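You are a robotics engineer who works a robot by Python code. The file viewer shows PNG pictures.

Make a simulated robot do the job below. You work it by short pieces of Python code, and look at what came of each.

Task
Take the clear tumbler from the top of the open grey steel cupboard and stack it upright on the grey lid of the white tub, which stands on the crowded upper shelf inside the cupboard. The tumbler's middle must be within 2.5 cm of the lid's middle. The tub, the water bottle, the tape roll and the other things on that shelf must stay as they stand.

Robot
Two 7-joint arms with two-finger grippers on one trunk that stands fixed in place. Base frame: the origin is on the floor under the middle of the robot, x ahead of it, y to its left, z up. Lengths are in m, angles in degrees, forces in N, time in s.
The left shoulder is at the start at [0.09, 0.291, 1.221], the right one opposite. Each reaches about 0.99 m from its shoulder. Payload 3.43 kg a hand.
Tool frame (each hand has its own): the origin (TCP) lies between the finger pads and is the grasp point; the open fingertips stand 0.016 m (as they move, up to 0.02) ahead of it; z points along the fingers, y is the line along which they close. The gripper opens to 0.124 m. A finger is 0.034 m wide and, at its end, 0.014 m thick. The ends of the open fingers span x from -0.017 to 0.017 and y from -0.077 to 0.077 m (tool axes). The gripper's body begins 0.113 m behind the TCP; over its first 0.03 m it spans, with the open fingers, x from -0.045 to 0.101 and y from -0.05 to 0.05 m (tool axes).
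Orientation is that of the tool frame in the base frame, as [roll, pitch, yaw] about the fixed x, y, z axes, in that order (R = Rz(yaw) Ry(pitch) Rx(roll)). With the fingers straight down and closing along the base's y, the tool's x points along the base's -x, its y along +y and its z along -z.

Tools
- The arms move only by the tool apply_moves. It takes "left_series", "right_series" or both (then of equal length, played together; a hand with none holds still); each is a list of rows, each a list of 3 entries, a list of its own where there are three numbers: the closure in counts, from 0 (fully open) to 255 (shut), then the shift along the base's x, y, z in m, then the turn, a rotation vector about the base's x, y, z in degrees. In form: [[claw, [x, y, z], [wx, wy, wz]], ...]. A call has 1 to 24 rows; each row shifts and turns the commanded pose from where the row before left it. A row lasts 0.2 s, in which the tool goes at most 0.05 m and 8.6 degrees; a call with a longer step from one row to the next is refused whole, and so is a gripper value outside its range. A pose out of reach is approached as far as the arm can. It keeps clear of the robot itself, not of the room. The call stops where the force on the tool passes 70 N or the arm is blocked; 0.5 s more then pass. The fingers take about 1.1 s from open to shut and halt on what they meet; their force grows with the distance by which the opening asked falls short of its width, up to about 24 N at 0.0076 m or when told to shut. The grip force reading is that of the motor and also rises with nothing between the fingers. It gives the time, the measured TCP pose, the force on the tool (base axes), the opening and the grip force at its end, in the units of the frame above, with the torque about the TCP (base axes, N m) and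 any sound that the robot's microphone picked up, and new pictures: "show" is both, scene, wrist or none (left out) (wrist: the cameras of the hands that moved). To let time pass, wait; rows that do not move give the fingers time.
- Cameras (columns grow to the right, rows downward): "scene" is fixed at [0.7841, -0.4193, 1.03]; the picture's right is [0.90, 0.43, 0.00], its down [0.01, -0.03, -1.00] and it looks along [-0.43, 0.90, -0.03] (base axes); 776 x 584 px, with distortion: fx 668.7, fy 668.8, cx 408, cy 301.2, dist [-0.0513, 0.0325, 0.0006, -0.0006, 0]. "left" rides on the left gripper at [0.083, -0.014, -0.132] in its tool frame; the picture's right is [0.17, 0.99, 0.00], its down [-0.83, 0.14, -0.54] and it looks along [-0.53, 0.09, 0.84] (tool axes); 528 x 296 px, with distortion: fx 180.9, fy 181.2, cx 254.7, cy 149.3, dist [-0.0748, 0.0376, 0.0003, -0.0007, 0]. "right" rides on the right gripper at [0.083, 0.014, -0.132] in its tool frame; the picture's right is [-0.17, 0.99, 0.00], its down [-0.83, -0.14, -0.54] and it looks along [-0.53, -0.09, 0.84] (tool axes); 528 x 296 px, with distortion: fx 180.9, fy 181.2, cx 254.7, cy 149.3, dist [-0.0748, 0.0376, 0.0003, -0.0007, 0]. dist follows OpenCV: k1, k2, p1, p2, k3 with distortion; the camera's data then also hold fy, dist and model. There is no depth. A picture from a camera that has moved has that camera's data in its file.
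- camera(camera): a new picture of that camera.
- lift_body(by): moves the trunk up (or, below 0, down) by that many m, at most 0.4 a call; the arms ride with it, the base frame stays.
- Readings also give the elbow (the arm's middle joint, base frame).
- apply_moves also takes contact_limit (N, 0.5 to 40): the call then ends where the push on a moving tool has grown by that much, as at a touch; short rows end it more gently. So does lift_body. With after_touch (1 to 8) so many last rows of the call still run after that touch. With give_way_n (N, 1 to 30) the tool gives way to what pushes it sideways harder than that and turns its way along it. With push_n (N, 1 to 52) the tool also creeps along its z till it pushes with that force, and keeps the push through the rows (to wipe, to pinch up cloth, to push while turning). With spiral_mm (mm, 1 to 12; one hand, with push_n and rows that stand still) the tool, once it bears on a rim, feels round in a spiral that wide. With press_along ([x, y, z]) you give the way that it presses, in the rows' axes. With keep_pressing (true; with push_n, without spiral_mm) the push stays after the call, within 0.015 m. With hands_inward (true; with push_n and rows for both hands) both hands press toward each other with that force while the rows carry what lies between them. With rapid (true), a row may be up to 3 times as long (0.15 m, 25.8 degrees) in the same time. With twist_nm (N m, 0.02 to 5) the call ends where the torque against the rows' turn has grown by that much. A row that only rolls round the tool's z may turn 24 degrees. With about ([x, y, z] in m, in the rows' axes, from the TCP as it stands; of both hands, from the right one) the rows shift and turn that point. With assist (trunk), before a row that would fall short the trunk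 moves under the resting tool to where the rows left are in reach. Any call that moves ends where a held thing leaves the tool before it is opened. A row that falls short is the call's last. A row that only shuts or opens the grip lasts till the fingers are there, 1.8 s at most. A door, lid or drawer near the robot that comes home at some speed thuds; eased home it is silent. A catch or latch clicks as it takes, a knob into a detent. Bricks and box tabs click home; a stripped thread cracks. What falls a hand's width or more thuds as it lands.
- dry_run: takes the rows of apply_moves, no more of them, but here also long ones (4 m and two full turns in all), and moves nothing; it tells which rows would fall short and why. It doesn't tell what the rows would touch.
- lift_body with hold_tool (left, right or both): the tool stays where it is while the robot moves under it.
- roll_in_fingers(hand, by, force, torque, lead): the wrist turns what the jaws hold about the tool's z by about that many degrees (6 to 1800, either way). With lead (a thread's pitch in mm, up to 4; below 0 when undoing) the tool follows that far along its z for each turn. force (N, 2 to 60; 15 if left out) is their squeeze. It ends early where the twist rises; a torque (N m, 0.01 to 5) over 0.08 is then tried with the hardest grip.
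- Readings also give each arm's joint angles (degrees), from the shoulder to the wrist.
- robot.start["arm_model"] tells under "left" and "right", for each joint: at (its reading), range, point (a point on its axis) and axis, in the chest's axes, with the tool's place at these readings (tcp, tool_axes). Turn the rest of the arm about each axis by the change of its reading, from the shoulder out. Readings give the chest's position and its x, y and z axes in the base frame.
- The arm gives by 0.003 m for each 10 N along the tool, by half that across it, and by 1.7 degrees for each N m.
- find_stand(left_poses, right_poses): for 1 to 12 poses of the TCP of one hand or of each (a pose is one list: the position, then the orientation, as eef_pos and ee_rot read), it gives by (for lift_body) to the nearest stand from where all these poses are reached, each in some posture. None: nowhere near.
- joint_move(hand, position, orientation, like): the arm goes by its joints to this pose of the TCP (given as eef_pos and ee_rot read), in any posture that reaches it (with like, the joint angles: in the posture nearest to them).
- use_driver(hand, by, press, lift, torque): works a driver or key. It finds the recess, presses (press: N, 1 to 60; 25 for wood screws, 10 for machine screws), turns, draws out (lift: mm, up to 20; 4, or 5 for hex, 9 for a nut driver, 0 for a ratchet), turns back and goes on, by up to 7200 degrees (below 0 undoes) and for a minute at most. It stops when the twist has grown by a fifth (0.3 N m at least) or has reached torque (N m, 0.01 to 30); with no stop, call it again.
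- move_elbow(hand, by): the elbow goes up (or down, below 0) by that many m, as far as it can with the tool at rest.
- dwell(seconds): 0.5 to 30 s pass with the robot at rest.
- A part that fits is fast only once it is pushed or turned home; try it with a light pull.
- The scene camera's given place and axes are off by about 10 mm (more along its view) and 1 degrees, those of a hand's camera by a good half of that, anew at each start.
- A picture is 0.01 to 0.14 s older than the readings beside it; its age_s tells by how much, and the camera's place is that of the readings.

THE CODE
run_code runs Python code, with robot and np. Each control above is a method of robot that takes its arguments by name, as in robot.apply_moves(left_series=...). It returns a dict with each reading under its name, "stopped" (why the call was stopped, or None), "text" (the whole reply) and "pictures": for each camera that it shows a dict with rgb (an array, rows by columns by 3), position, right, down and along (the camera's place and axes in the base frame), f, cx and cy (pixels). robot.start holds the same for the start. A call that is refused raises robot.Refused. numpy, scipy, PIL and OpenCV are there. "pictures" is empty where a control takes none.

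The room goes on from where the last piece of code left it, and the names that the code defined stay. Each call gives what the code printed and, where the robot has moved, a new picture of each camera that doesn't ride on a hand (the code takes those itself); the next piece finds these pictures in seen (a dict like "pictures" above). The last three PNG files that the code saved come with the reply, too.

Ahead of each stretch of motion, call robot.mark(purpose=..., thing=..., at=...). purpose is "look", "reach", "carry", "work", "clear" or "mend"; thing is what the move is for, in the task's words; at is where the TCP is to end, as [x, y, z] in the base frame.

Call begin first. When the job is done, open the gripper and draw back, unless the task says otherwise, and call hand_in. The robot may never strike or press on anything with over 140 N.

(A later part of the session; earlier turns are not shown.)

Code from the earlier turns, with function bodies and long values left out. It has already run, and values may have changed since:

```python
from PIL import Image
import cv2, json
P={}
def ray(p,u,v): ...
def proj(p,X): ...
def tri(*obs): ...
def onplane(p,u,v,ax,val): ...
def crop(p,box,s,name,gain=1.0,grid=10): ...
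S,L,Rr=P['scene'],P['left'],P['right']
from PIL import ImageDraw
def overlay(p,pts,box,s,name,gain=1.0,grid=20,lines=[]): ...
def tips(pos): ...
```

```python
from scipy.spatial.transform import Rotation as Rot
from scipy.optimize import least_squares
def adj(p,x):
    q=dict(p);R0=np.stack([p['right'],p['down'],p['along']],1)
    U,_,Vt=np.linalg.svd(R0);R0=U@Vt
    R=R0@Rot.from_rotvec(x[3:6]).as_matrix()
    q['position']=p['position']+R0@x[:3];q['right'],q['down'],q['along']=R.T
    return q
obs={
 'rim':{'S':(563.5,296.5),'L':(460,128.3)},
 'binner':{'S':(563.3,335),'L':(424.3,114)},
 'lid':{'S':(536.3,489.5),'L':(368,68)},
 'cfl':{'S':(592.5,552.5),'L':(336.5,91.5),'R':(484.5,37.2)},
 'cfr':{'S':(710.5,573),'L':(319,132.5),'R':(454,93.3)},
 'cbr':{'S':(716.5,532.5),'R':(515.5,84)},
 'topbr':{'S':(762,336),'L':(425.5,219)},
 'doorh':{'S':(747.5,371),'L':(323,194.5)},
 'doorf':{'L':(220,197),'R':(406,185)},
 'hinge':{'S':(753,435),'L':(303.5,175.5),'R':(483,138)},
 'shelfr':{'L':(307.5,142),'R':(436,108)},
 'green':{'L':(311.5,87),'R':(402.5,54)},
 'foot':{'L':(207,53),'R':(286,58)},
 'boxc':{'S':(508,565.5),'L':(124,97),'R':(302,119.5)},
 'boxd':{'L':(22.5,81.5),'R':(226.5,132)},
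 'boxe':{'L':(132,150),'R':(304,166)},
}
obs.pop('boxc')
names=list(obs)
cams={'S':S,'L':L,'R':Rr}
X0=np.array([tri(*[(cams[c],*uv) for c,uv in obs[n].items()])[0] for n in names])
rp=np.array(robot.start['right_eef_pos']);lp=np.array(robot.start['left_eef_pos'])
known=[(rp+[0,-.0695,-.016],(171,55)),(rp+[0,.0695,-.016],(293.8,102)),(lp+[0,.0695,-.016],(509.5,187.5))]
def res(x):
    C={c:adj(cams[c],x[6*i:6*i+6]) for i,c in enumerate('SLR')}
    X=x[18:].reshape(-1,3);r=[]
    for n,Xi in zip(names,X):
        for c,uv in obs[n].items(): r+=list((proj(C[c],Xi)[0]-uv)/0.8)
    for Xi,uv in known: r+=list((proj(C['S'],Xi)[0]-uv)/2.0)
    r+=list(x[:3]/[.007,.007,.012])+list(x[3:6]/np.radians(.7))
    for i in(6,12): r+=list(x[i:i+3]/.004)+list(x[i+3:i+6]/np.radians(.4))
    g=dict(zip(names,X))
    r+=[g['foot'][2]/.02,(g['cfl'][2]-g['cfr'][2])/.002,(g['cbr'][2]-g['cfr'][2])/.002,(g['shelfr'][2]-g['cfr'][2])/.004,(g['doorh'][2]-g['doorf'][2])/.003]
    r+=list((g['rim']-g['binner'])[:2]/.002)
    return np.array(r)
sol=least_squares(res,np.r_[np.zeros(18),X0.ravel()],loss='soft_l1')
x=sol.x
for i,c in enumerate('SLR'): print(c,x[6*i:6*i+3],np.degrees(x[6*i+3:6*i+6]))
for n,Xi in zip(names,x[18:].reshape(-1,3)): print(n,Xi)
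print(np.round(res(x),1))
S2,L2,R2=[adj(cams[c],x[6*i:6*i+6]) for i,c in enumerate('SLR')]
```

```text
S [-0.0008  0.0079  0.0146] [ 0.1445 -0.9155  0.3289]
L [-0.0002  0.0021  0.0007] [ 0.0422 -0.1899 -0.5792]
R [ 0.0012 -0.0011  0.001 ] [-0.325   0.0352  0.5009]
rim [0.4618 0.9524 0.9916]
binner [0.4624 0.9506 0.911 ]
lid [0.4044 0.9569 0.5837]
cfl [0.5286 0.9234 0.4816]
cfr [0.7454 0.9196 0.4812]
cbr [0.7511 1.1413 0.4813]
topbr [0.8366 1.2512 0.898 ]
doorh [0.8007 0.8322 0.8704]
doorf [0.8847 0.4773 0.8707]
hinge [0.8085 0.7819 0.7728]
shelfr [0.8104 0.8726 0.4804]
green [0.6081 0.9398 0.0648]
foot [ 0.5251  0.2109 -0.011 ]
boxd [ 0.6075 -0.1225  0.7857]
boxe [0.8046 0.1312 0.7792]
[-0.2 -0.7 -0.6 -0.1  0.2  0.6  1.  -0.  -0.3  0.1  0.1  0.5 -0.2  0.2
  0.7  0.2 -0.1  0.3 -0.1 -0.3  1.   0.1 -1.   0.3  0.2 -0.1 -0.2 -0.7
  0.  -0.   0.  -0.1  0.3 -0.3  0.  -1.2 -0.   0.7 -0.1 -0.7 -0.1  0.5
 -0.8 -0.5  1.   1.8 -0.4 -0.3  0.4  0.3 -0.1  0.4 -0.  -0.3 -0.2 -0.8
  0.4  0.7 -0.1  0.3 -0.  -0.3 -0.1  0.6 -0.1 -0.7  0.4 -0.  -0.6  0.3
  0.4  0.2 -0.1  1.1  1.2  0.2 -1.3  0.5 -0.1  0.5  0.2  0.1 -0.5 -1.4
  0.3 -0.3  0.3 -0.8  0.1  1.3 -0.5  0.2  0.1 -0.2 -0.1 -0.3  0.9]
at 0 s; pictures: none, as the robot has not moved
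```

```python
print('top front edge L',[onplane(L2,u,v,2,0.898) for u,v in[(443,0),(380,106),(353,152),(323,206.5)]])
print('top front edge S',[onplane(S2,u,v,1,0.84) for u,v in[(358,337.5),(520,345.7),(610,349.5),(760,356)]])
print('top lower edge S',[onplane(S2,u,v,1,0.84) for u,v in[(374,350),(520,357.3),(610,362),(760,369)]])
print('left door',[onplane(S2,u,v,2,0.8704) for u,v in[(373,351.5),(226,369),(219,369)]])
print('shelf front',[onplane(S2,u,v,2,0.481) for u,v in[(376,525),(500,546),(610,568)]])
print('tape',[onplane(L2,u,v,2,0.53) for u,v in[(382,6)]],onplane(S2,448,534,2,.481))
print('bottle', [onplane(S2,511,401,1,y) for y in (1.1,1.15,1.2)])
print('brush', tri((S2,507,486),(L2,392,66)), onplane(L2,388,75,2,.545))
print('tub base',onplane(S2,536,545,2,.481))
print('tumbler base',onplane(S2,563.3,341,1,.951), 'rim l/r',onplane(S2,544,296.5,1,.951-0.008),onplane(S2,583.3,296.5,1,.951+.008))
print('lid l/r',onplane(S2,507.7,490,2,.584),onplane(S2,565,491,2,.584))
# post
print('post',onplane(S2,465,120,1,0.2),onplane(S2,449.5,111,1,0.16),onplane(S2,498,116,1,0.2))
print('post L',[onplane(L2,u,v,1,0.205) for u,v in[(0,132),(100,98),(180,64)]])
print('post R',[onplane(R2,u,v,0,0.53) for u,v in[(528,211),(440,166),(360,107)]],[onplane(R2,u,v,0,0.53) for u,v in[(510,245),(440,192)]])
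print('rack shelf R',[onplane(R2,u,v,0,0.53) for u,v in[(0,253),(200,222),(440,192),(0,281),(200,256),(480,227)]])
print('rack shelf mid R',[onplane(R2,u,v,0,0.53) for u,v in[(60,131),(200,101),(305,81)]])
# bench
print('bench', [onplane(S2,u,v,2,0.76) for u,v in[(20,398),(218,422)]])
```

```text
top front edge L [array([0.2694, 0.8412, 0.898 ]), array([0.4671, 0.8405, 0.898 ]), array([0.6043, 0.8355, 0.898 ]), array([0.8357, 0.8374, 0.898 ])]
top front edge S [array([0.043 , 0.84  , 0.9025]), array([0.404 , 0.84  , 0.8978]), array([0.5734, 0.84  , 0.8969]), array([0.8192, 0.84  , 0.8951])]
top lower edge S [array([0.0823, 0.84  , 0.877 ]), array([0.404 , 0.84  , 0.8754]), array([0.5735, 0.84  , 0.874 ]), array([0.8194, 0.84  , 0.8733])]
left door [array([0.0645, 0.8675, 0.8704]), array([-0.0293,  0.5034,  0.8704]), array([-0.0407,  0.4982,  0.8704])]
shelf front [array([0.0623, 0.8784, 0.481 ]), array([0.3502, 0.8813, 0.481 ]), array([0.5725, 0.8658, 0.481 ])]
tape [array([0.2117, 0.9351, 0.53  ])] [0.2282 0.8972 0.481 ]
bottle [array([0.3043, 1.1   , 0.7409]), array([0.2886, 1.15  , 0.7316]), array([0.2729, 1.2   , 0.7222])]
brush (array([0.3497, 1.0335, 0.5713]), [0.0333001625507948, 0.033300162550794675]) [0.4132 1.074  0.545 ]
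tub base [0.4157 0.9169 0.481 ]
tumbler base [0.4621 0.951  0.8996] rim l/r [0.4241 0.943  0.9905] [0.5008 0.959  0.9904]
lid l/r [0.3512 0.9286 0.584 ] [0.4622 0.971  0.584 ]
post [0.5415 0.2    1.178 ] [0.542  0.16   1.1776] [0.5749 0.2    1.1782]
post L [array([0.5463, 0.205 , 1.1066]), array([0.5466, 0.205 , 0.9427]), array([0.5388, 0.205 , 0.4631])]
post R [array([0.53 , 0.24 , 1.214]), array([0.53  , 0.2305, 1.1474]), array([0.53  , 0.2351, 0.9287])] [array([0.53  , 0.1971, 1.2421]), array([0.53  , 0.1975, 1.1869])]
rack shelf R [array([ 0.53  , -0.3521,  1.194 ]), array([ 0.53 , -0.085,  1.187]), array([0.53  , 0.1975, 1.1869]), array([ 0.53  , -0.3026,  1.228 ]), array([ 0.53  , -0.0744,  1.2295]), array([0.53  , 0.1939, 1.2277])]
rack shelf mid R [array([ 0.53  , -0.8141,  0.6833]), array([ 0.53  , -0.2277,  0.6375]), array([0.53  , 0.1811, 0.6224])]
bench [array([-0.7002,  0.5602,  0.76  ]), array([-0.0976,  0.5558,  0.76  ])]
at 0 s; pictures: none, as the robot has not moved
```

```python
def Rtool(psi,th):
    psi,th=np.radians([psi,th])
    z=np.array([np.sin(psi)*np.cos(th),np.cos(psi)*np.cos(th),-np.sin(th)])
    x=np.array([np.sin(psi)*np.sin(th),np.cos(psi)*np.sin(th),np.cos(th)])
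    return np.stack([x,np.cross(z,x),z],1)
def eul(R): return Rot.from_matrix(R).as_euler('xyz',degrees=True)
def Rof(e): return Rot.from_euler('xyz',e,degrees=True).as_matrix()
def rv(R0,R1): return np.degrees(Rot.from_matrix(R1@R0.T).as_rotvec())
R0=Rof(robot.start['left_ee_rot'])
G=np.array([0.462,0.951,0.948]);PL=np.array([0.404,0.957,0.634])
for psi in(0,15,30):
  for th in(15,30):
    R=Rtool(psi,th)
    r=robot.find_stand(left_poses=[list(G)+list(eul(R)),list(PL)+list(eul(R)),list(PL+[-.05,-.2,.05])+list(eul(R))])
    print(psi,th,r['text'])
    pre=G-0.1*R[:,2]
    rows=[[0,list(pre-lp),list(rv(R0,R))],[0,list(G-pre),[0,0,0]],[0,[-.05,-.2,.02],[0,0,0]],[0,[-.05,0,-.3],[0,0,0]],[0,[.04,.2,-.03],[0,0,0]]]
    print('   ',robot.dry_run(left_series=rows)['text'])
```

```text
0 15 by: -0.2
    left hand would fall short: row 3, 4, 5 (row 3: joint 2, 5 at its end (1 is at the shoulder); short by 0.024 m and 1.0 degrees; another posture of the arm reaches the last pose; with assist the robot looks for a place from which the rows are in reach)
0 30 by: -0.2
    left hand would fall short: row 4, 5 (row 4: joint 1, 2 at its end (1 is at the shoulder); short by 0.029 m and 0.0 degrees; another posture of the arm reaches the last pose; with assist the robot looks for a place from which the rows are in reach)
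15 15 by: -0.2
    left hand would fall short: row 3, 4, 5 (row 3: joint 2, 5 at its end (1 is at the shoulder); short by 0.012 m and 1.0 degrees; another posture of the arm reaches the last pose; with assist the robot looks for a place from which the rows are in reach)
15 30 by: -0.2
    left hand would fall short: row 4, 5 (row 4: joint 1 at its end (1 is at the shoulder); short by 0.038 m and 0.0 degrees; another posture of the arm reaches the last pose; with assist the robot looks for a place from which the rows are in reach)
30 15 by: -0.2
    left hand would fall short: row 4, 5 (row 4: joint 1 at its end (1 is at the shoulder); short by 0.078 m and 0.0 degrees; another posture of the arm reaches the last pose; with assist the robot looks for a place from which the rows are in reach)
30 30 by: -0.2
    every row is in reach
at 0 s; pictures: scene
```

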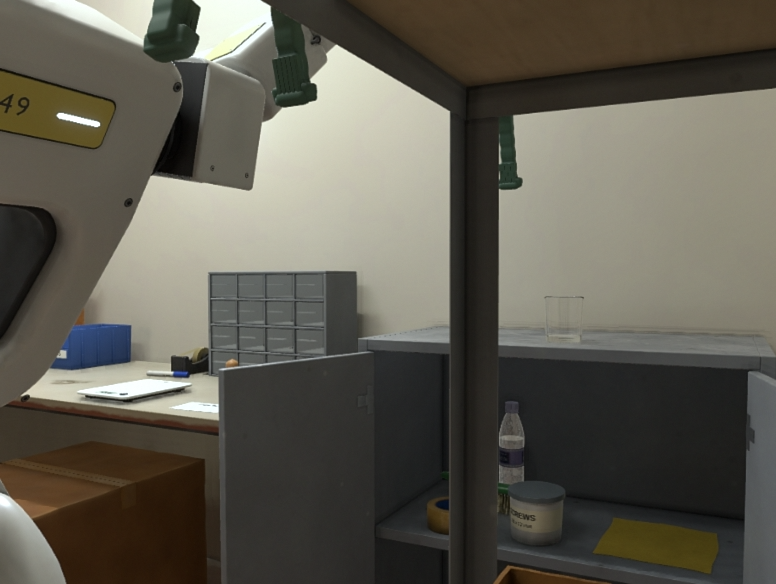

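```python
AM=robot.start['arm_model']
def fk(q,side='left',cp=None,ca=None):
    m=AM[side]
    cp=np.array(robot.start['chest position'] if cp is None else cp);ca=np.array(robot.start['chest axes'] if ca is None else ca).T
    R=np.eye(3);t=np.zeros(3);pts=[]
    for i in range(7):
        p=np.array(m['point'][i]);a=np.array(m['axis'][i]);a=a/np.linalg.norm(a)
        pts.append(R@p+t)
        Ri=Rot.from_rotvec(a*np.radians(q[i]-m['at'][i])).as_matrix()
        t=t+R@(p-Ri@p);R=R@Ri
    tcp=R@np.array(m['tcp'])+t;T=R@np.array(m['tool_axes']).T
    return ca@tcp+cp,ca@T,np.array(pts)@ca.T+cp
q0=np.array(AM['left']['at'])
print(fk(q0))
rng=np.array(AM['left']['range'])
def ik(p,R,qs,w=1e-3,cp=None,ca=None,side='left'):
    def f(q):
        a,b,_=fk(q,side,cp,ca)
        return np.r_[(a-p),0.3*Rot.from_matrix(b@R.T).as_rotvec(),w*np.radians(q-qs)]
    s=least_squares(f,np.clip(qs,rng[:,0]+1e-3,rng[:,1]-1e-3),bounds=(rng[:,0],rng[:,1]))
    return s.x,np.linalg.norm(s.fun[:6])
rs=np.random.RandomState(0)
for name,p,R,dz in[('G',G,Rtool(25,30),0),('PL',PL,Rtool(25,30),0),('PL-.2',PL,Rtool(25,30),-.2)]:
    print(name);out=[]
    for k in range(25):
        q,e=ik(p,R,rs.uniform(rng[:,0],rng[:,1]),cp=np.array(robot.start['chest position'])+[0,0,dz])
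        if e<2e-3: out.append((q,fk(q,cp=np.array(robot.start['chest position'])+[0,0,dz])[2][3]))
    for q,el in sorted(out,key=lambda a:a[0][0]): print(np.round(q),np.round(el,2))
```

```text
(array([0.4606, 0.5331, 1.184 ]), array([[-1.    ,  0.0001,  0.0001],
       [ 0.0001,  1.    ,  0.    ],
       [-0.0001,  0.0001, -1.    ]]), array([[0.0897, 0.2168, 1.2214],
       [0.0897, 0.2917, 1.2214],
       [0.1046, 0.3737, 1.3012],
       [0.1706, 0.558 , 1.489 ],
       [0.437 , 0.4832, 1.4873],
       [0.4605, 0.5331, 1.4291],
       [0.4605, 0.5331, 1.374 ]]))
G
[-66.  82.  79.  89. -28. -45. -52.] [0.07 0.68 1.22]
[-32. 147. -49.  91.   5. -32.  32.] [0.38 0.52 1.34]
[-26.  77.  49.  89. -29. -49. -63.] [0.05 0.67 1.17]
[-20.  76.  46.  89. -29. -49. -66.] [0.05 0.67 1.16]
[  9.  60.  38.  90. -26. -57. -95.] [0.05 0.64 1.05]
[  21.   50.   41.   90.  -19.  -61. -118.] [0.07 0.6  0.99]
[ 24. 106. -33.  90. -23. -39. -29.] [0.13 0.67 1.31]
[  35.   37.   45.   91.   -3.  -63. -151.] [0.13 0.54 0.93]
[ 37. 102. -40.  90. -25. -41. -35.] [0.11 0.67 1.29]
[ 42. 101. -43.  90. -25. -41. -36.] [0.1  0.67 1.28]
[ 42. 101. -43.  90. -25. -41. -36.] [0.1  0.67 1.28]
[  43.   31.   49.   91.    7.  -63. -172.] [0.17 0.51 0.91]
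[ 48. 100. -48.  90. -26. -42. -38.] [0.1  0.67 1.27]
[ 50. 100. -49.  90. -26. -42. -39.] [0.1  0.67 1.27]
[ 71.  17.  65.  89.  28. -55. 132.] [0.33 0.43 0.95]
[ 74.  16.  67.  89.  28. -54. 128.] [0.34 0.43 0.96]
[ 91.  14.  82.  89.  29. -47. 103.] [0.41 0.41 1.04]
[129.  21. 115.  90.  16. -35.  56.] [0.44 0.46 1.25]
[143.  30. 127.  91.   8. -33.  38.] [0.4  0.5  1.32]
[152.  36. 134.  91.   2. -32.  27.] [0.36 0.54 1.35]
[152.  36. 134.  91.   2. -32.  27.] [0.36 0.54 1.35]
[170.  51. 145.  91. -10. -33.   3.] [0.26 0.6  1.37]
[170.  51. 145.  91. -10. -33.   3.] [0.26 0.6  1.37]
PL
[  26.   46.   -0.   48.   14.  -22. -108.] [0.09 0.57 0.95]
[ 26.  50. -11.  48.  15. -24. -97.] [0.1  0.58 0.97]
[  27.   41.    9.   48.   13.  -20. -119.] [0.09 0.55 0.93]
[ 29.  56. -28.  48.  14. -28. -81.] [0.11 0.6  0.99]
[  30.   34.   27.   48.   10.  -17. -139.] [0.11 0.52 0.91]
[ 33.  60. -42.  48.  14. -30. -70.] [0.12 0.61 1.01]
[ 47.  21.  69.  49.  -2. -14. 172.] [0.19 0.46 0.89]
[ 48.  65. -75.  48.  11. -34. -48.] [0.15 0.63 1.04]
[ 50.  65. -78.  48.  10. -34. -46.] [0.15 0.63 1.04]
[ 59.  66. -95.  49.   8. -35. -36.] [0.17 0.63 1.05]
[ 60.  19.  97.  49.  -9. -16. 140.] [0.25 0.45 0.91]
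[ 65.  20. 106.  48. -11. -18. 129.] [0.27 0.45 0.92]
[ 65.  20. 107.  48. -11. -18. 128.] [0.27 0.45 0.92]
[  66.   65. -107.   49.    7.  -36.  -28.] [0.19 0.63 1.06]
[ 74.  23. 124.  48. -14. -22. 107.] [0.3  0.47 0.95]
[ 77.  26. 133.  48. -14. -24.  98.] [0.31 0.48 0.97]
[ 77.  26. 133.  48. -14. -24.  98.] [0.31 0.48 0.97]
[ 83.  31. 147.  48. -14. -27.  79.] [0.32 0.5  1.  ]
[  85.   59. -147.   49.   -1.  -37.    1.] [0.24 0.61 1.07]
PL-.2
[-66.  84.  54.  86.  -5. -43. -50.] [0.07 0.68 1.  ]
[-62.  84.  51.  86.  -5. -43. -50.] [0.07 0.68 1.  ]
[-57. 147. -47.  86.   4. -43.  51.] [0.4  0.52 1.  ]
[-55. 145. -45.  86.   4. -42.  48.] [0.39 0.53 1.01]
[-22.  73.  27.  86.  -5. -44. -70.] [0.03 0.66 0.94]
[ -7.  61.  28.  86.  -6. -45. -90.] [0.   0.64 0.87]
[  1. 101. -30.  86.  -3. -42. -29.] [0.14 0.67 1.05]
[   6.   48.   35.   86.   -5.  -46. -114.] [0.01 0.59 0.79]
[  11.   43.   38.   86.   -4.  -47. -122.] [0.02 0.57 0.76]
[ 11.  98. -37.  86.  -4. -42. -33.] [0.13 0.68 1.05]
[  20.   35.   45.   86.   -3.  -47. -140.] [0.05 0.53 0.72]
[  22.   33.   46.   86.   -3.  -48. -144.] [0.06 0.52 0.71]
[  24.   31.   48.   86.   -2.  -48. -148.] [0.07 0.51 0.71]
[ 46.  95. -65.  86.  -4. -43. -41.] [0.1  0.68 1.03]
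[ 47.  18.  67.  86.   1. -48. 172.] [0.19 0.44 0.68]
[ 61.  14.  79.  86.   3. -47. 150.] [0.27 0.42 0.7 ]
[ 80.  13.  96.  86.   5. -46. 119.] [0.36 0.41 0.77]
[112.  26. 125.  86.   5. -43.  69.] [0.42 0.48 0.95]
[ 120.   96. -131.   86.   -5.  -43.  -51.] [0.07 0.68 1.  ]
at 0 s; pictures: none, as the robot has not moved
```

```python
from scipy.spatial.transform import Slerp
def prof(n,k=3):
    w=np.ones(n)
    for i in range(min(k,n//2)):
        w[i]=w[-1-i]=(i+1)/(k+1)
    return np.r_[0,np.cumsum(w)/w.sum()]
def bez(ctrl,t):
    c=[np.array(a,float) for a in ctrl]
    while len(c)>1: c=[(1-t)*a+t*b for a,b in zip(c[:-1],c[1:])]
    return c[0]
def mkrows(ctrl,Ra,Rb,n,claw,k=3,rot_end=1.0):
    ts=np.linspace(0,1,400);pts=np.array([bez(ctrl,t) for t in ts])
    s=np.r_[0,np.cumsum(np.linalg.norm(np.diff(pts,axis=0),axis=1))];s/=s[-1]
    u=prof(n,k);Pp=np.stack([np.interp(u,s,pts[:,i]) for i in range(3)],1)
    Rs=Slerp([0,1],Rot.from_matrix([Ra,Rb]))(np.clip(u/rot_end,0,1)).as_matrix()
    cl=claw if hasattr(claw,'__len__') else [claw]*n
    rows=[[int(cl[i]),[float(a) for a in Pp[i+1]-Pp[i]],[float(a) for a in rv(Rs[i],Rs[i+1])]] for i in range(n)]
    print('max step',max(np.linalg.norm(r[1]) for r in rows),max(np.linalg.norm(r[2]) for r in rows))
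    return rows,Pp,Rs
RG=Rtool(30,30)
pre=G-0.125*RG[:,2]
print(pre,np.linalg.norm(rv(R0,RG)))
rows,Pp,Rs=mkrows([lp,pre-0.12*RG[:,2]+[0.05,0,0.03],pre],R0,RG,19,0,k=2)
print(robot.dry_run(left_series=rows)['text'])
for yb in (0.76,0.74):
    rest=[[0,list(G-pre),[0,0,0]],[0,[-0.10,yb-G[1],0.03],[0,0,0]],[0,[-0.04,0,-.31],[0,0,0]],[0,list(PL-[G[0]-.14,yb,G[2]-.28]),[0,0,0]]]
    print(robot.dry_run(left_series=rows+rest)['text'])
q=q0.copy()
for p,R in zip(Pp,Rs):
    q,e=ik(p,R,q,w=3e-3);print(np.round(q),round(e,4),np.round(fk(q)[2][3],2))
```

```text
[0.4079 0.8572 1.0105] 128.68218745348943
max step 0.02210486251474445 7.569540438440571
every row is in reach
every row is in reach
every row is in reach
[ 22. 135.  18. 101. -83.  43. 116.] 0.0 [0.17 0.56 1.49]
[ 21. 135.  17. 101. -83.  43. 113.] 0.0 [0.17 0.56 1.49]
[ 21. 136.  16. 101. -83.  41. 107.] 0.0 [0.18 0.55 1.49]
[ 20. 138.  13. 101. -83.  39. 100.] 0.0 [0.18 0.55 1.5 ]
[ 19. 138.  11. 102. -83.  35.  93.] 0.0 [0.18 0.54 1.5 ]
[ 19. 139.   9. 103. -82.  32.  87.] 0.0 [0.19 0.54 1.5 ]
[ 19. 139.   7. 105. -81.  27.  82.] 0.0 [0.19 0.54 1.5 ]
[ 19. 139.   5. 106. -80.  22.  77.] 0.0 [0.19 0.54 1.5 ]
[ 20. 138.   2. 109. -78.  16.  72.] 0.0 [0.18 0.55 1.49]
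[ 20. 137.  -0. 111. -77.  10.  67.] 0.0 [0.18 0.55 1.49]
[ 21. 136.  -3. 113. -75.   4.  62.] 0.0 [0.18 0.56 1.49]
[ 22. 135.  -6. 115. -73.  -3.  56.] 0.0 [0.17 0.57 1.48]
[ 23. 133. -10. 117. -71. -10.  50.] 0.0 [0.16 0.58 1.47]
[ 24. 131. -15. 118. -68. -18.  43.] 0.0 [0.15 0.59 1.46]
[ 26. 129. -20. 119. -64. -25.  35.] 0.0 [0.14 0.6  1.45]
[ 29. 128. -27. 119. -57. -32.  25.] 0.0 [0.13 0.61 1.44]
[ 32. 126. -34. 119. -47. -38.  12.] 0.0 [0.12 0.61 1.44]
[ 33. 126. -43. 118. -33. -42.  -3.] 0.0 [0.11 0.62 1.43]
[ 33. 126. -48. 117. -22. -44. -13.] 0.0 [0.11 0.62 1.43]
[ 33. 125. -51. 116. -16. -44. -18.] 0.0 [0.11 0.62 1.42]
at 0 s; pictures: scene
```

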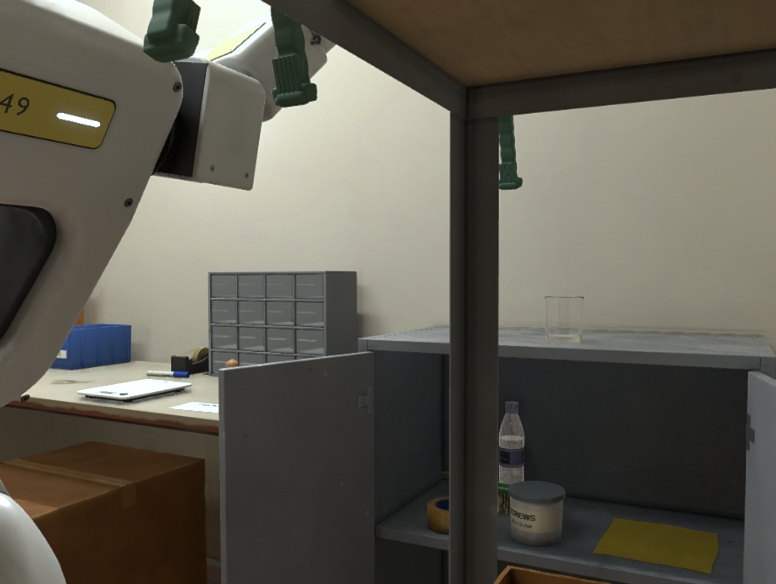

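```python
robot.mark(purpose='reach',thing='clear tumbler',at=[float(a) for a in G])
r=robot.apply_moves(left_series=rows,show='both')
print(r['text']);r1=r
L1=r['pictures']['left'];S1=r['pictures']['scene']
def circ(c,rad,n=40):
    t=np.linspace(0,2*np.pi,n);return np.array(c)+np.stack([rad*np.cos(t),rad*np.sin(t),0*t],1)
overlay(adj(L1,x[6:12]),[],(0,0,528,296),3,'a.png',1.0,20,lines=[circ([.462,.951,.991],.039),circ([.462,.951,.899],.034)])
```

```text
time_s: 4.3
left_eef_pos: [0.4069, 0.8601, 1.0107]
left_ee_rot: [-179.8, -60.0, 60.0]
left_contact_force: [0.2, -0.2, 0.0]
left_torque: [0.0, -0.02, 0.0]
left_grip_width: 0.1239
left_finger_force: 0.1
left_joint angles: [34.4, 124.6, -50.9, 115.7, -17.8, -43.8, -18.9]
left_elbow: [0.1041, 0.6239, 1.4196]
right_eef_pos: [0.4319, 0.0017, 1.1941]
right_ee_rot: [-180.0, 0.1, 179.9]
right_contact_force: [0.4, -0.6, -0.3]
right_torque: [-0.01, 0.01, -0.01]
right_grip_width: 0.124
right_finger_force: 0.0
right_joint angles: [169.7, 3.6, -94.6, 98.6, -79.9, 46.4, -172.5]
right_elbow: [0.3539, -0.283, 1.502]
left joints allow a turn about the tool's z of: [170.0, -210.0]
trunk travel left (down, up): [-0.375, 0.215]
chest position: [0.0727, 0.0008, 1.2316]
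chest axes: [[0.8467, 0.0, -0.5321], [-0.0001, 1.0, -0.0001], [0.5321, 0.0001, 0.8467]]
at 4 s; pictures: scene, a.png
```

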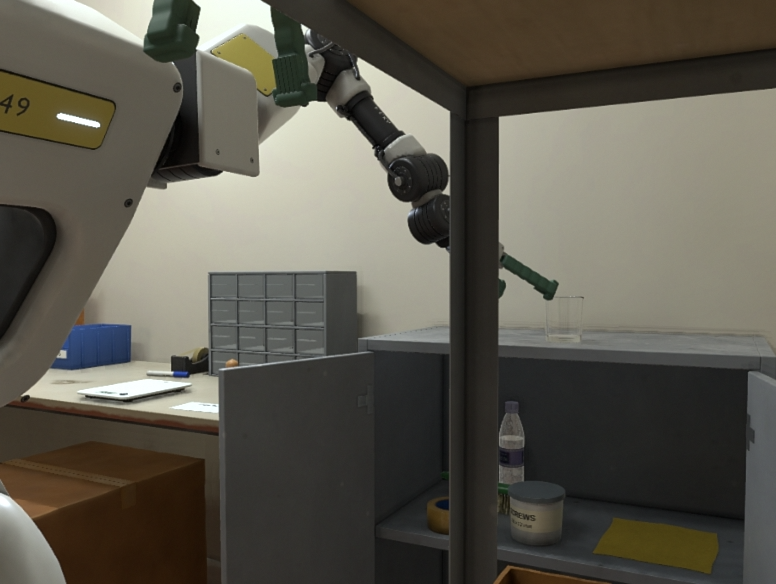

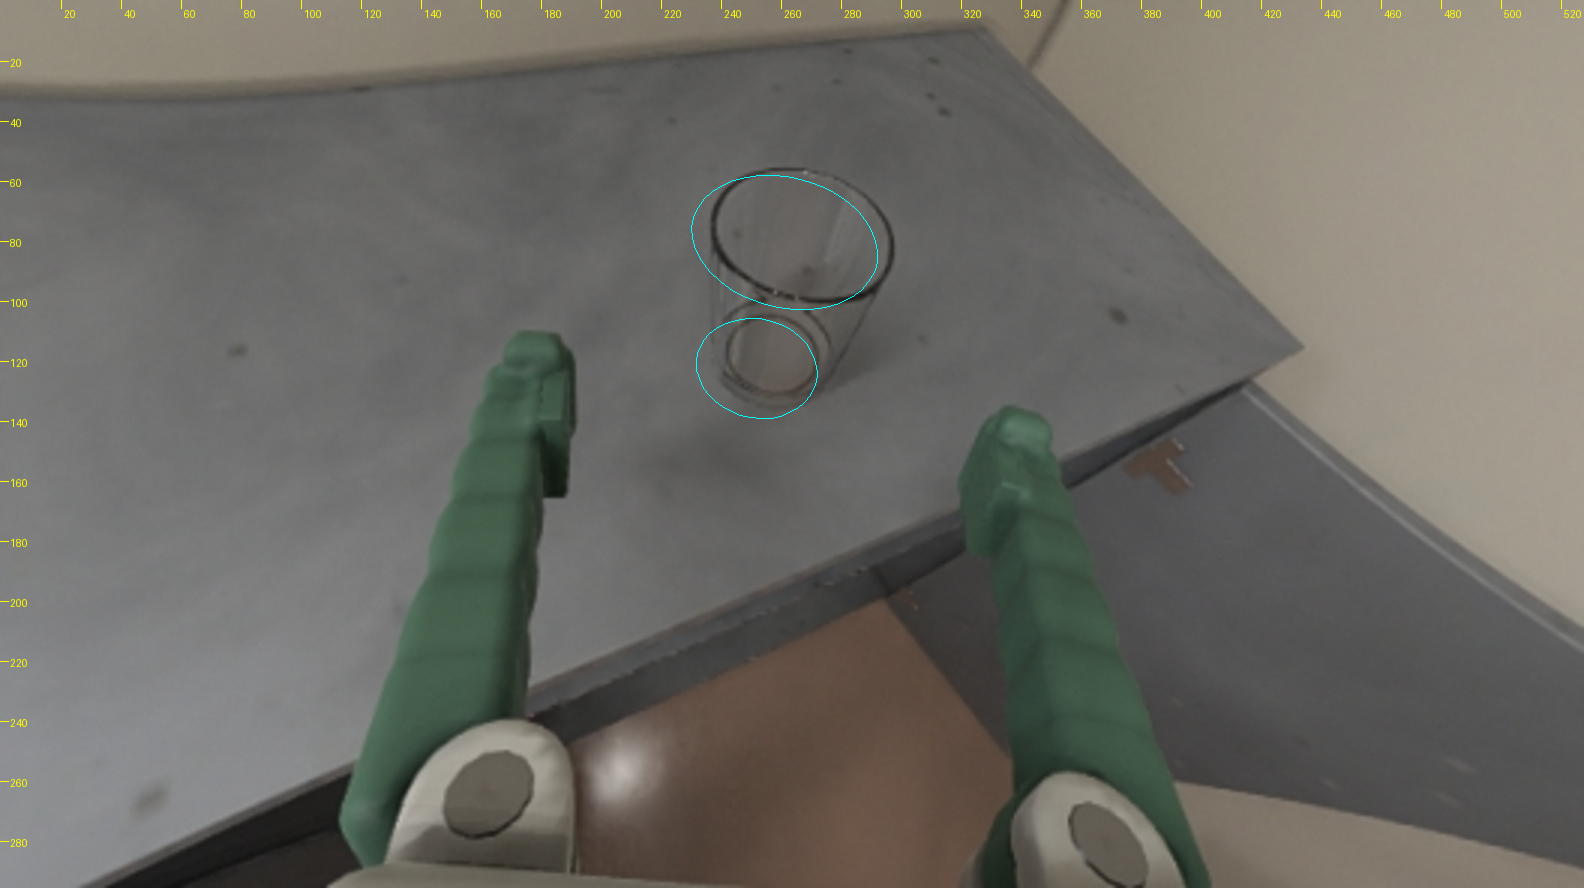

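```python
crop(L1,(220,45,320,145),11,'a.png',1.5,10)
crop(L1,(150,95,370,200),7,'b.png',1.5,10)
crop(S1,(480,230,600,350),9,'c.png',1.2,10)
print({k:v for k,v in L1.items() if k!='rgb'})
```

```text
{'position': array([0.3604, 0.8023, 1.148 ]), 'right': array([ 0.8978, -0.4169,  0.142 ]), 'down': array([-0.3171, -0.8356, -0.4488]), 'along': array([ 0.3057,  0.3579, -0.8823]), 'f': 180.9, 'cx': 254.7, 'cy': 149.3, 'fy': 181.2, 'dist': array([-0.0748,  0.0376,  0.0003, -0.0007,  0.    ]), 'model': 'radial', 'age_s': 0.037}
at 4 s; pictures: a.png, b.png, c.png
```

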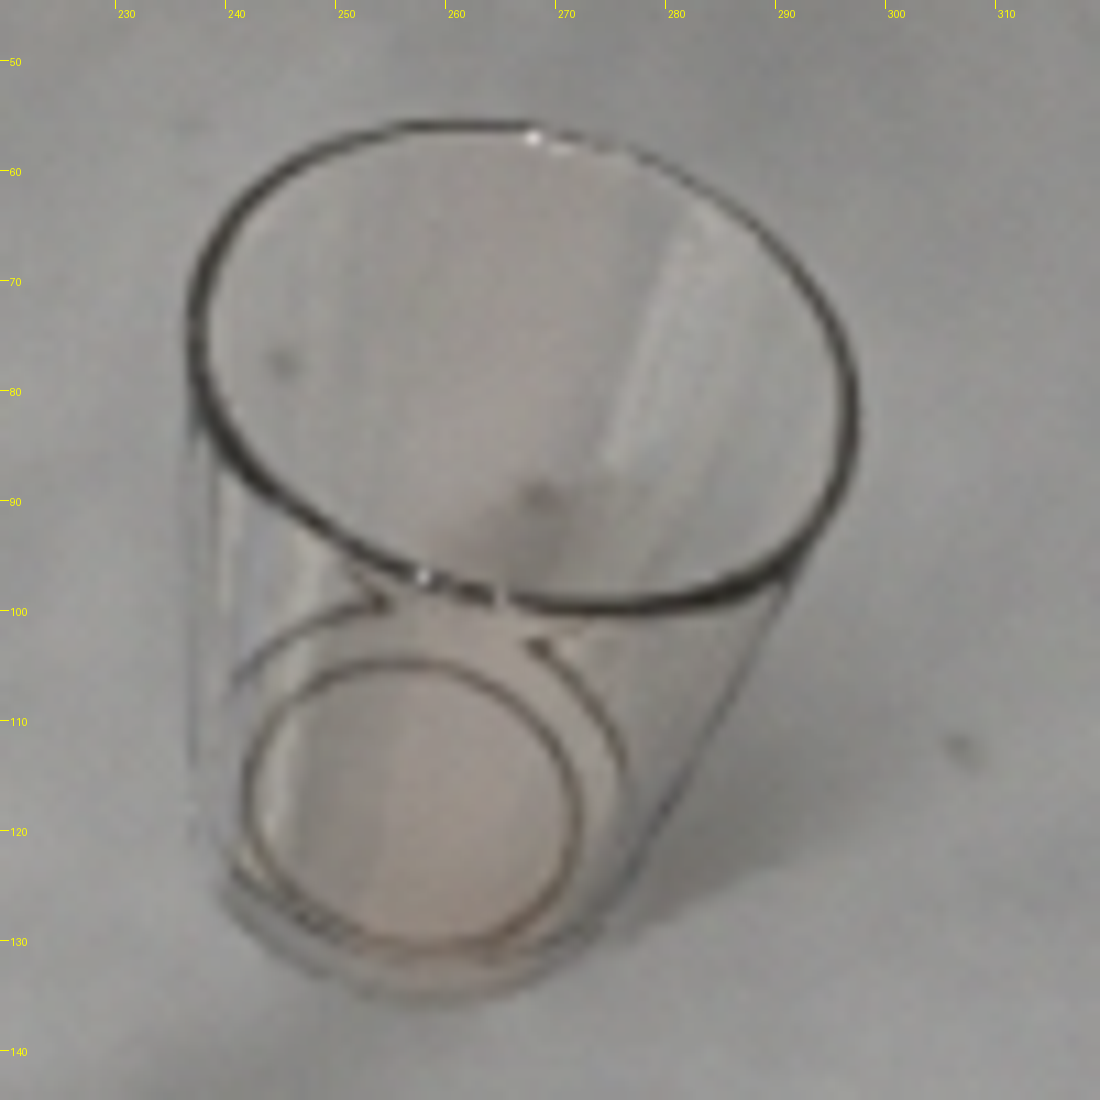

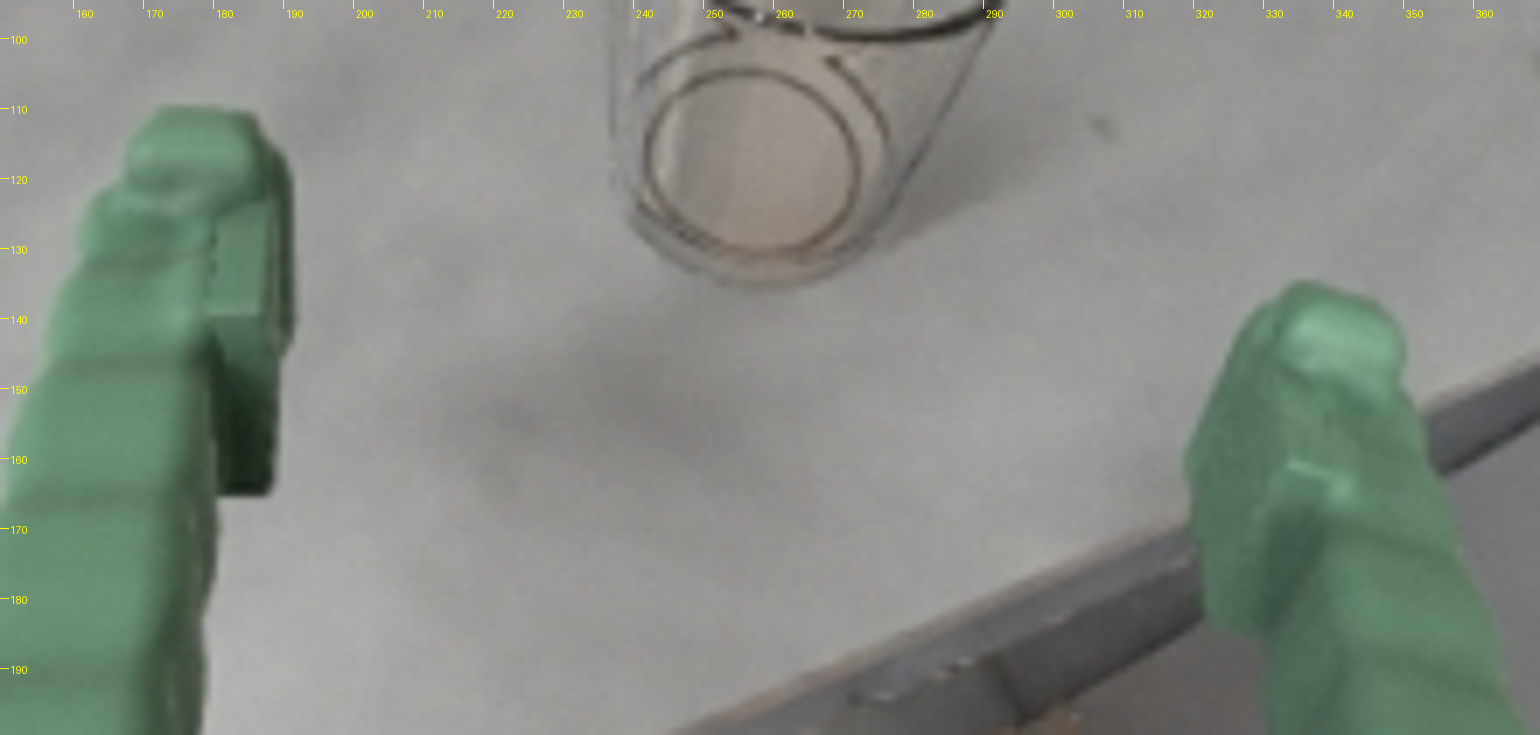

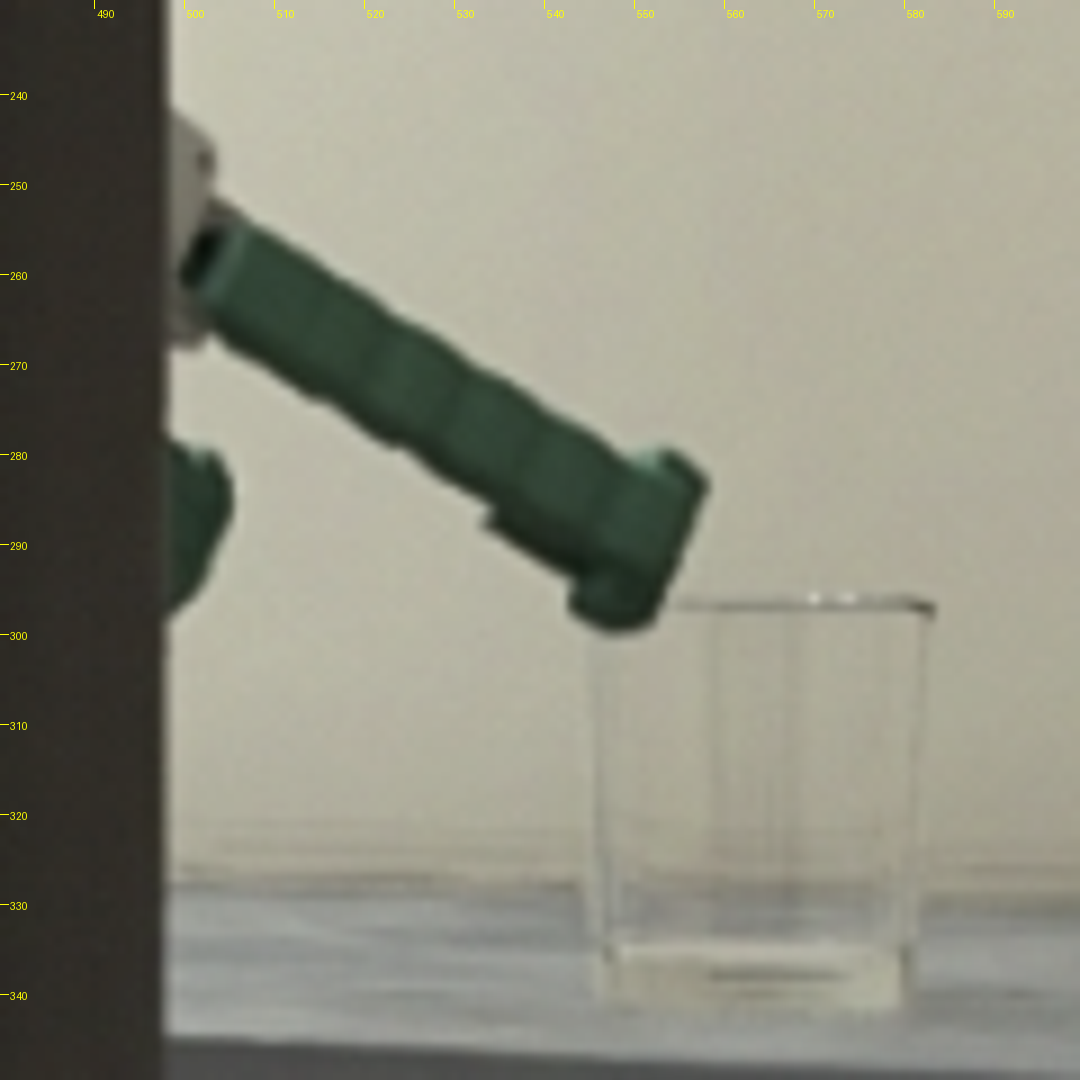

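```python
def tool(r): return np.array(r['left_eef_pos']),Rof(r['left_ee_rot'])
cams={'S':S,'L':L,'R':Rr,'L1':L1};grp={'S':0,'L':1,'R':2,'L1':1}
obs['topbr']['L1']=(328,10)
obs['topfr']={'L':(323,206.5),'L1':(433.5,115)}
obs['doorh']['L1']=(414,129.5)
obs['spot1']={'L':(394,144),'L1':(372,105)}
obs['spot2']={'L':(420.5,191.3),'L1':(314,37)}
obs['spot3']={'L':(432,201.3),'L1':(310.5,19.5)}
obs['spot4']={'L':(452.7,124.7),'L1':(245,77.3)}
obs.pop('spot4');obs.pop('rim',None)
obs['binner'].pop('L1',None)
rimpts={'L1':[(237.4,75),(242,62.5),(250,57.7),(261,55.8),(276,58.4),(288,65.5),(295.5,76),(296.8,83),(293,93),(286,98),(275,99.7),(262,98),(250,93),(240.5,85.5)],
 'L':[(435.5,138),(439,129),(449.8,119.8),(462,113.2),(473,111),(482,113.5),(486,120),(482,128.5),(472,136.7),(462.8,141.8),(448,145.8),(439,143.5)]}
p1,T1=tool(r1)
known=known[:3]+[(p1+T1@[0,.0695,.016],(555.3,291))]
sym=[('L1',p1,T1,(186.7,139.5),(333.3,160.5)),('L1',p1,T1,(176.5,114),(341,140)),('L1',p1,T1,(188,165),(322,183.5))]
circles={'rim':(rimpts,[.468,.951,.991,.038])}
def solve():
    global x,C,g,cir
    names=list(obs);cn=list(circles)
    X0=np.array([tri(*[(cams[c],*uv) for c,uv in obs[n].items()])[0] for n in names])
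    n0=18+3*len(names)
    def res(x,verbose=False):
        C={c:adj(cams[c],x[6*i:6*i+6]) for c,i in grp.items()}
        X=x[18:n0].reshape(-1,3);r=[]
        for n,Xi in zip(names,X):
            rr=[]
            for c,uv in obs[n].items(): rr+=list((proj(C[c],Xi)[0]-uv)/0.8)
            r+=rr
            if verbose: print(n,Xi,np.round(rr,1))
        rr=[]
        for Xi,uv in known: rr+=list((proj(C['S'],Xi)[0]-uv)/1.5)
        r+=rr
        if verbose: print('known',np.round(rr,1))
        r+=list(x[:3]/[.007,.007,.012])+list(x[3:6]/np.radians(.7))
        for i in(6,12): r+=list(x[i:i+3]/.004)+list(x[i+3:i+6]/np.radians(.4))
        g=dict(zip(names,X))
        r+=[g['foot'][2]/.02,(g['cfl'][2]-g['cfr'][2])/.002,(g['cbr'][2]-g['cfr'][2])/.002,(g['shelfr'][2]-g['cfr'][2])/.004,(g['doorh'][2]-g['doorf'][2])/.003]
        r+=[(g[k][2]-g['topfr'][2])/.002 for k in('spot1','spot2','spot3','topbr')]
        cir={}
        for j,k in enumerate(cn):
            cc=x[n0+4*j:n0+4*j+4];cir[k]=cc;rr=[]
            for c,pts in circles[k][0].items():
                pl=proj(C[c],circ(cc[:3],cc[3],181))
                for uv in pts:
                    i=np.argmin(np.linalg.norm(pl[:-1]-uv,axis=1));t=pl[(i+1)%180]-pl[(i-1)%180];t/=np.linalg.norm(t);d=uv-pl[i]
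                    rr.append((t[0]*d[1]-t[1]*d[0])/0.8)
            r+=rr
            if verbose: print(k,cc,np.round(rr,1))
        r+=list((proj(C['S'],cir['rim'][:3])[0]-(563.5,296.5))/.6)
        r+=list((cir['rim'][:3]-g['binner'])[:2]/.002)
        if 'lidc' in cir: r+=list((cir['lidc'][:3]-g['lid'])/.002)
        rr=[]
        for c,p,T,a,b in sym:
            o,d=ray(C[c],*a);o2,d2=ray(C[c],*b);M=np.diag([1,-1,1])
            o=T.T@(o-p);d=T.T@d;o2=M@T.T@(o2-p);d2=M@T.T@d2
            n=np.cross(d,d2);rr.append((o-o2)@n/np.linalg.norm(n)/.001)
            t=np.linalg.lstsq(np.stack([d,-d2],1),o2-o,rcond=None)[0]
            if verbose: print('sym',o+t[0]*d,rr[-1])
        r+=rr
        return (C,g,cir) if verbose else np.array(r)
    sol=least_squares(res,np.r_[x[:18],X0.ravel(),np.concatenate([circles[k][1] for k in cn])],loss='soft_l1',x_scale=0.01,max_nfev=40)
    x=sol.x
    for i,c in enumerate('SLR'): print(c,x[6*i:6*i+3],np.degrees(x[6*i+3:6*i+6]))
    C,g,cir=res(x,True)
solve()
```

```text
S [-0.0025  0.0055  0.0155] [ 0.0205 -0.6725  0.0434]
L [-0.0027  0.0009  0.0012] [-0.3822 -0.1979 -0.4142]
R [ 0.0012 -0.0014  0.0014] [-0.5518  0.0086  0.7358]
binner [0.467  0.9492 0.9119] [0.1 0.7 0.8 0.6]
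lid [0.4109 0.956  0.5851] [-0.4  0.1  0.1  0.8]
cfl [0.5353 0.9222 0.4841] [-0.3  0.   0.7  0.3 -0.2  0.4]
cfr [0.7518 0.9188 0.4841] [-0.1 -0.2  1.1  0.2 -0.9  0.2]
cbr [0.7585 1.1402 0.4843] [ 0.2 -0.1 -0.1 -0.7]
topbr [0.8417 1.2478 0.9014] [-0.1 -0.1 -0.6 -0.2 -0.  -0.9]
doorh [0.8049 0.831  0.8738] [ 0.5 -0.7  0.4 -0.8 -0.2  0.6]
doorf [0.8867 0.4747 0.874 ] [-0.   0.7 -0.1 -0.8]
hinge [0.8126 0.7795 0.776 ] [-0.1  0.5 -0.8 -0.4  1.   1.8]
shelfr [0.8168 0.8713 0.4832] [-0.4 -0.3  0.4  0.3]
green [0.6169 0.9396 0.0675] [-0.1  0.3 -0.  -0.3]
foot [ 0.5323  0.2118 -0.0108] [-0.2 -1.   0.5  0.9]
boxd [ 0.609  -0.1228  0.7857] [-0.1  0.4 -0.  -0.5]
boxe [0.8062 0.13   0.7815] [-0.1  0.7 -0.1 -0.7]
topfr [0.8399 0.8389 0.9019] [1.3 0.6 0.2 0.5]
spot1 [0.5671 0.8654 1.0006] [-0.3 25.3 -0.8  0.5]
spot2 [0.713  1.1336 0.9015] [0.6 0.  0.4 0.3]
spot3 [0.7498 1.2056 0.9015] [0.6 0.  0.4 0.3]
known [ 0.6 -0.2 -0.8  0.4 -0.2  0.5 -0.9  0.6]
rim [0.4673 0.9508 0.9926 0.0382] [-0.9 -0.4 -0.2 -0.   0.1 -0.2 -0.8 -0.7  0.2  0.6 -0.1 -0.5 -0.3  0.7
  0.9  0.3 -0.7 -0.   0.2 -0.4  1.1  1.3  0.5  0.4  0.5  0.2]
sym [ 0.0223 -0.045  -0.0417] -0.6252735450277912
sym [ 0.0242 -0.061  -0.014 ] -0.4456127836459097
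sym [ 0.004  -0.0445 -0.0424] 0.041255746502837705
at 4 s; pictures: none, as the robot has not moved
```

```python
obs.pop('spot1')
G=np.array([0.4680,0.9515,0.950])
robot.mark(purpose='reach',thing='clear tumbler',at=[float(a) for a in G])
p,T=tool(r1)
rows,_,_=mkrows([p,G-0.06*RG[:,2],G],T,RG,7,0,k=3)
r=robot.apply_moves(left_series=rows,show='both');r2=r
print(r['text'])
L2p=r['pictures']['left']
overlay(adj(L2p,x[6:12]),[r['left_eef_pos']],(0,0,528,296),3,'a.png',1.2,20,lines=[circ(cir['rim'][:3],.038),circ([.4673,.9505,.9015],.033)])
crop(r['pictures']['scene'],(480,230,620,360),8,'b.png',1.2,10)
```

```text
max step 0.03141259799296471 0.04999999999998986
time_s: 6.1
left_eef_pos: [0.468, 0.9512, 0.948]
left_ee_rot: [-179.9, -59.9, 59.7]
left_contact_force: [0.2, 0.1, -1.1]
left_torque: [0.05, -0.02, -0.01]
left_grip_width: 0.1239
left_finger_force: 0.1
left_joint angles: [25.5, 108.0, -39.0, 89.9, -14.3, -34.9, -33.2]
left_elbow: [0.1271, 0.6645, 1.3175]
right_eef_pos: [0.4321, 0.0018, 1.194]
right_ee_rot: [-180.0, 0.2, 179.9]
right_contact_force: [-0.1, 0.5, 0.4]
right_torque: [0.01, 0.01, 0.02]
right_grip_width: 0.124
right_finger_force: 0.0
right_joint angles: [169.7, 3.6, -94.6, 98.6, -79.9, 46.4, -172.5]
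right_elbow: [0.3539, -0.283, 1.502]
left joints allow a turn about the tool's z of: [200.0, -220.0]
trunk travel left (down, up): [-0.375, 0.215]
chest position: [0.0729, 0.0009, 1.2316]
chest axes: [[0.8466, -0.0001, -0.5323], [0.0, 1.0, -0.0001], [0.5323, 0.0001, 0.8466]]
at 6 s; pictures: scene, a.png, b.png
```

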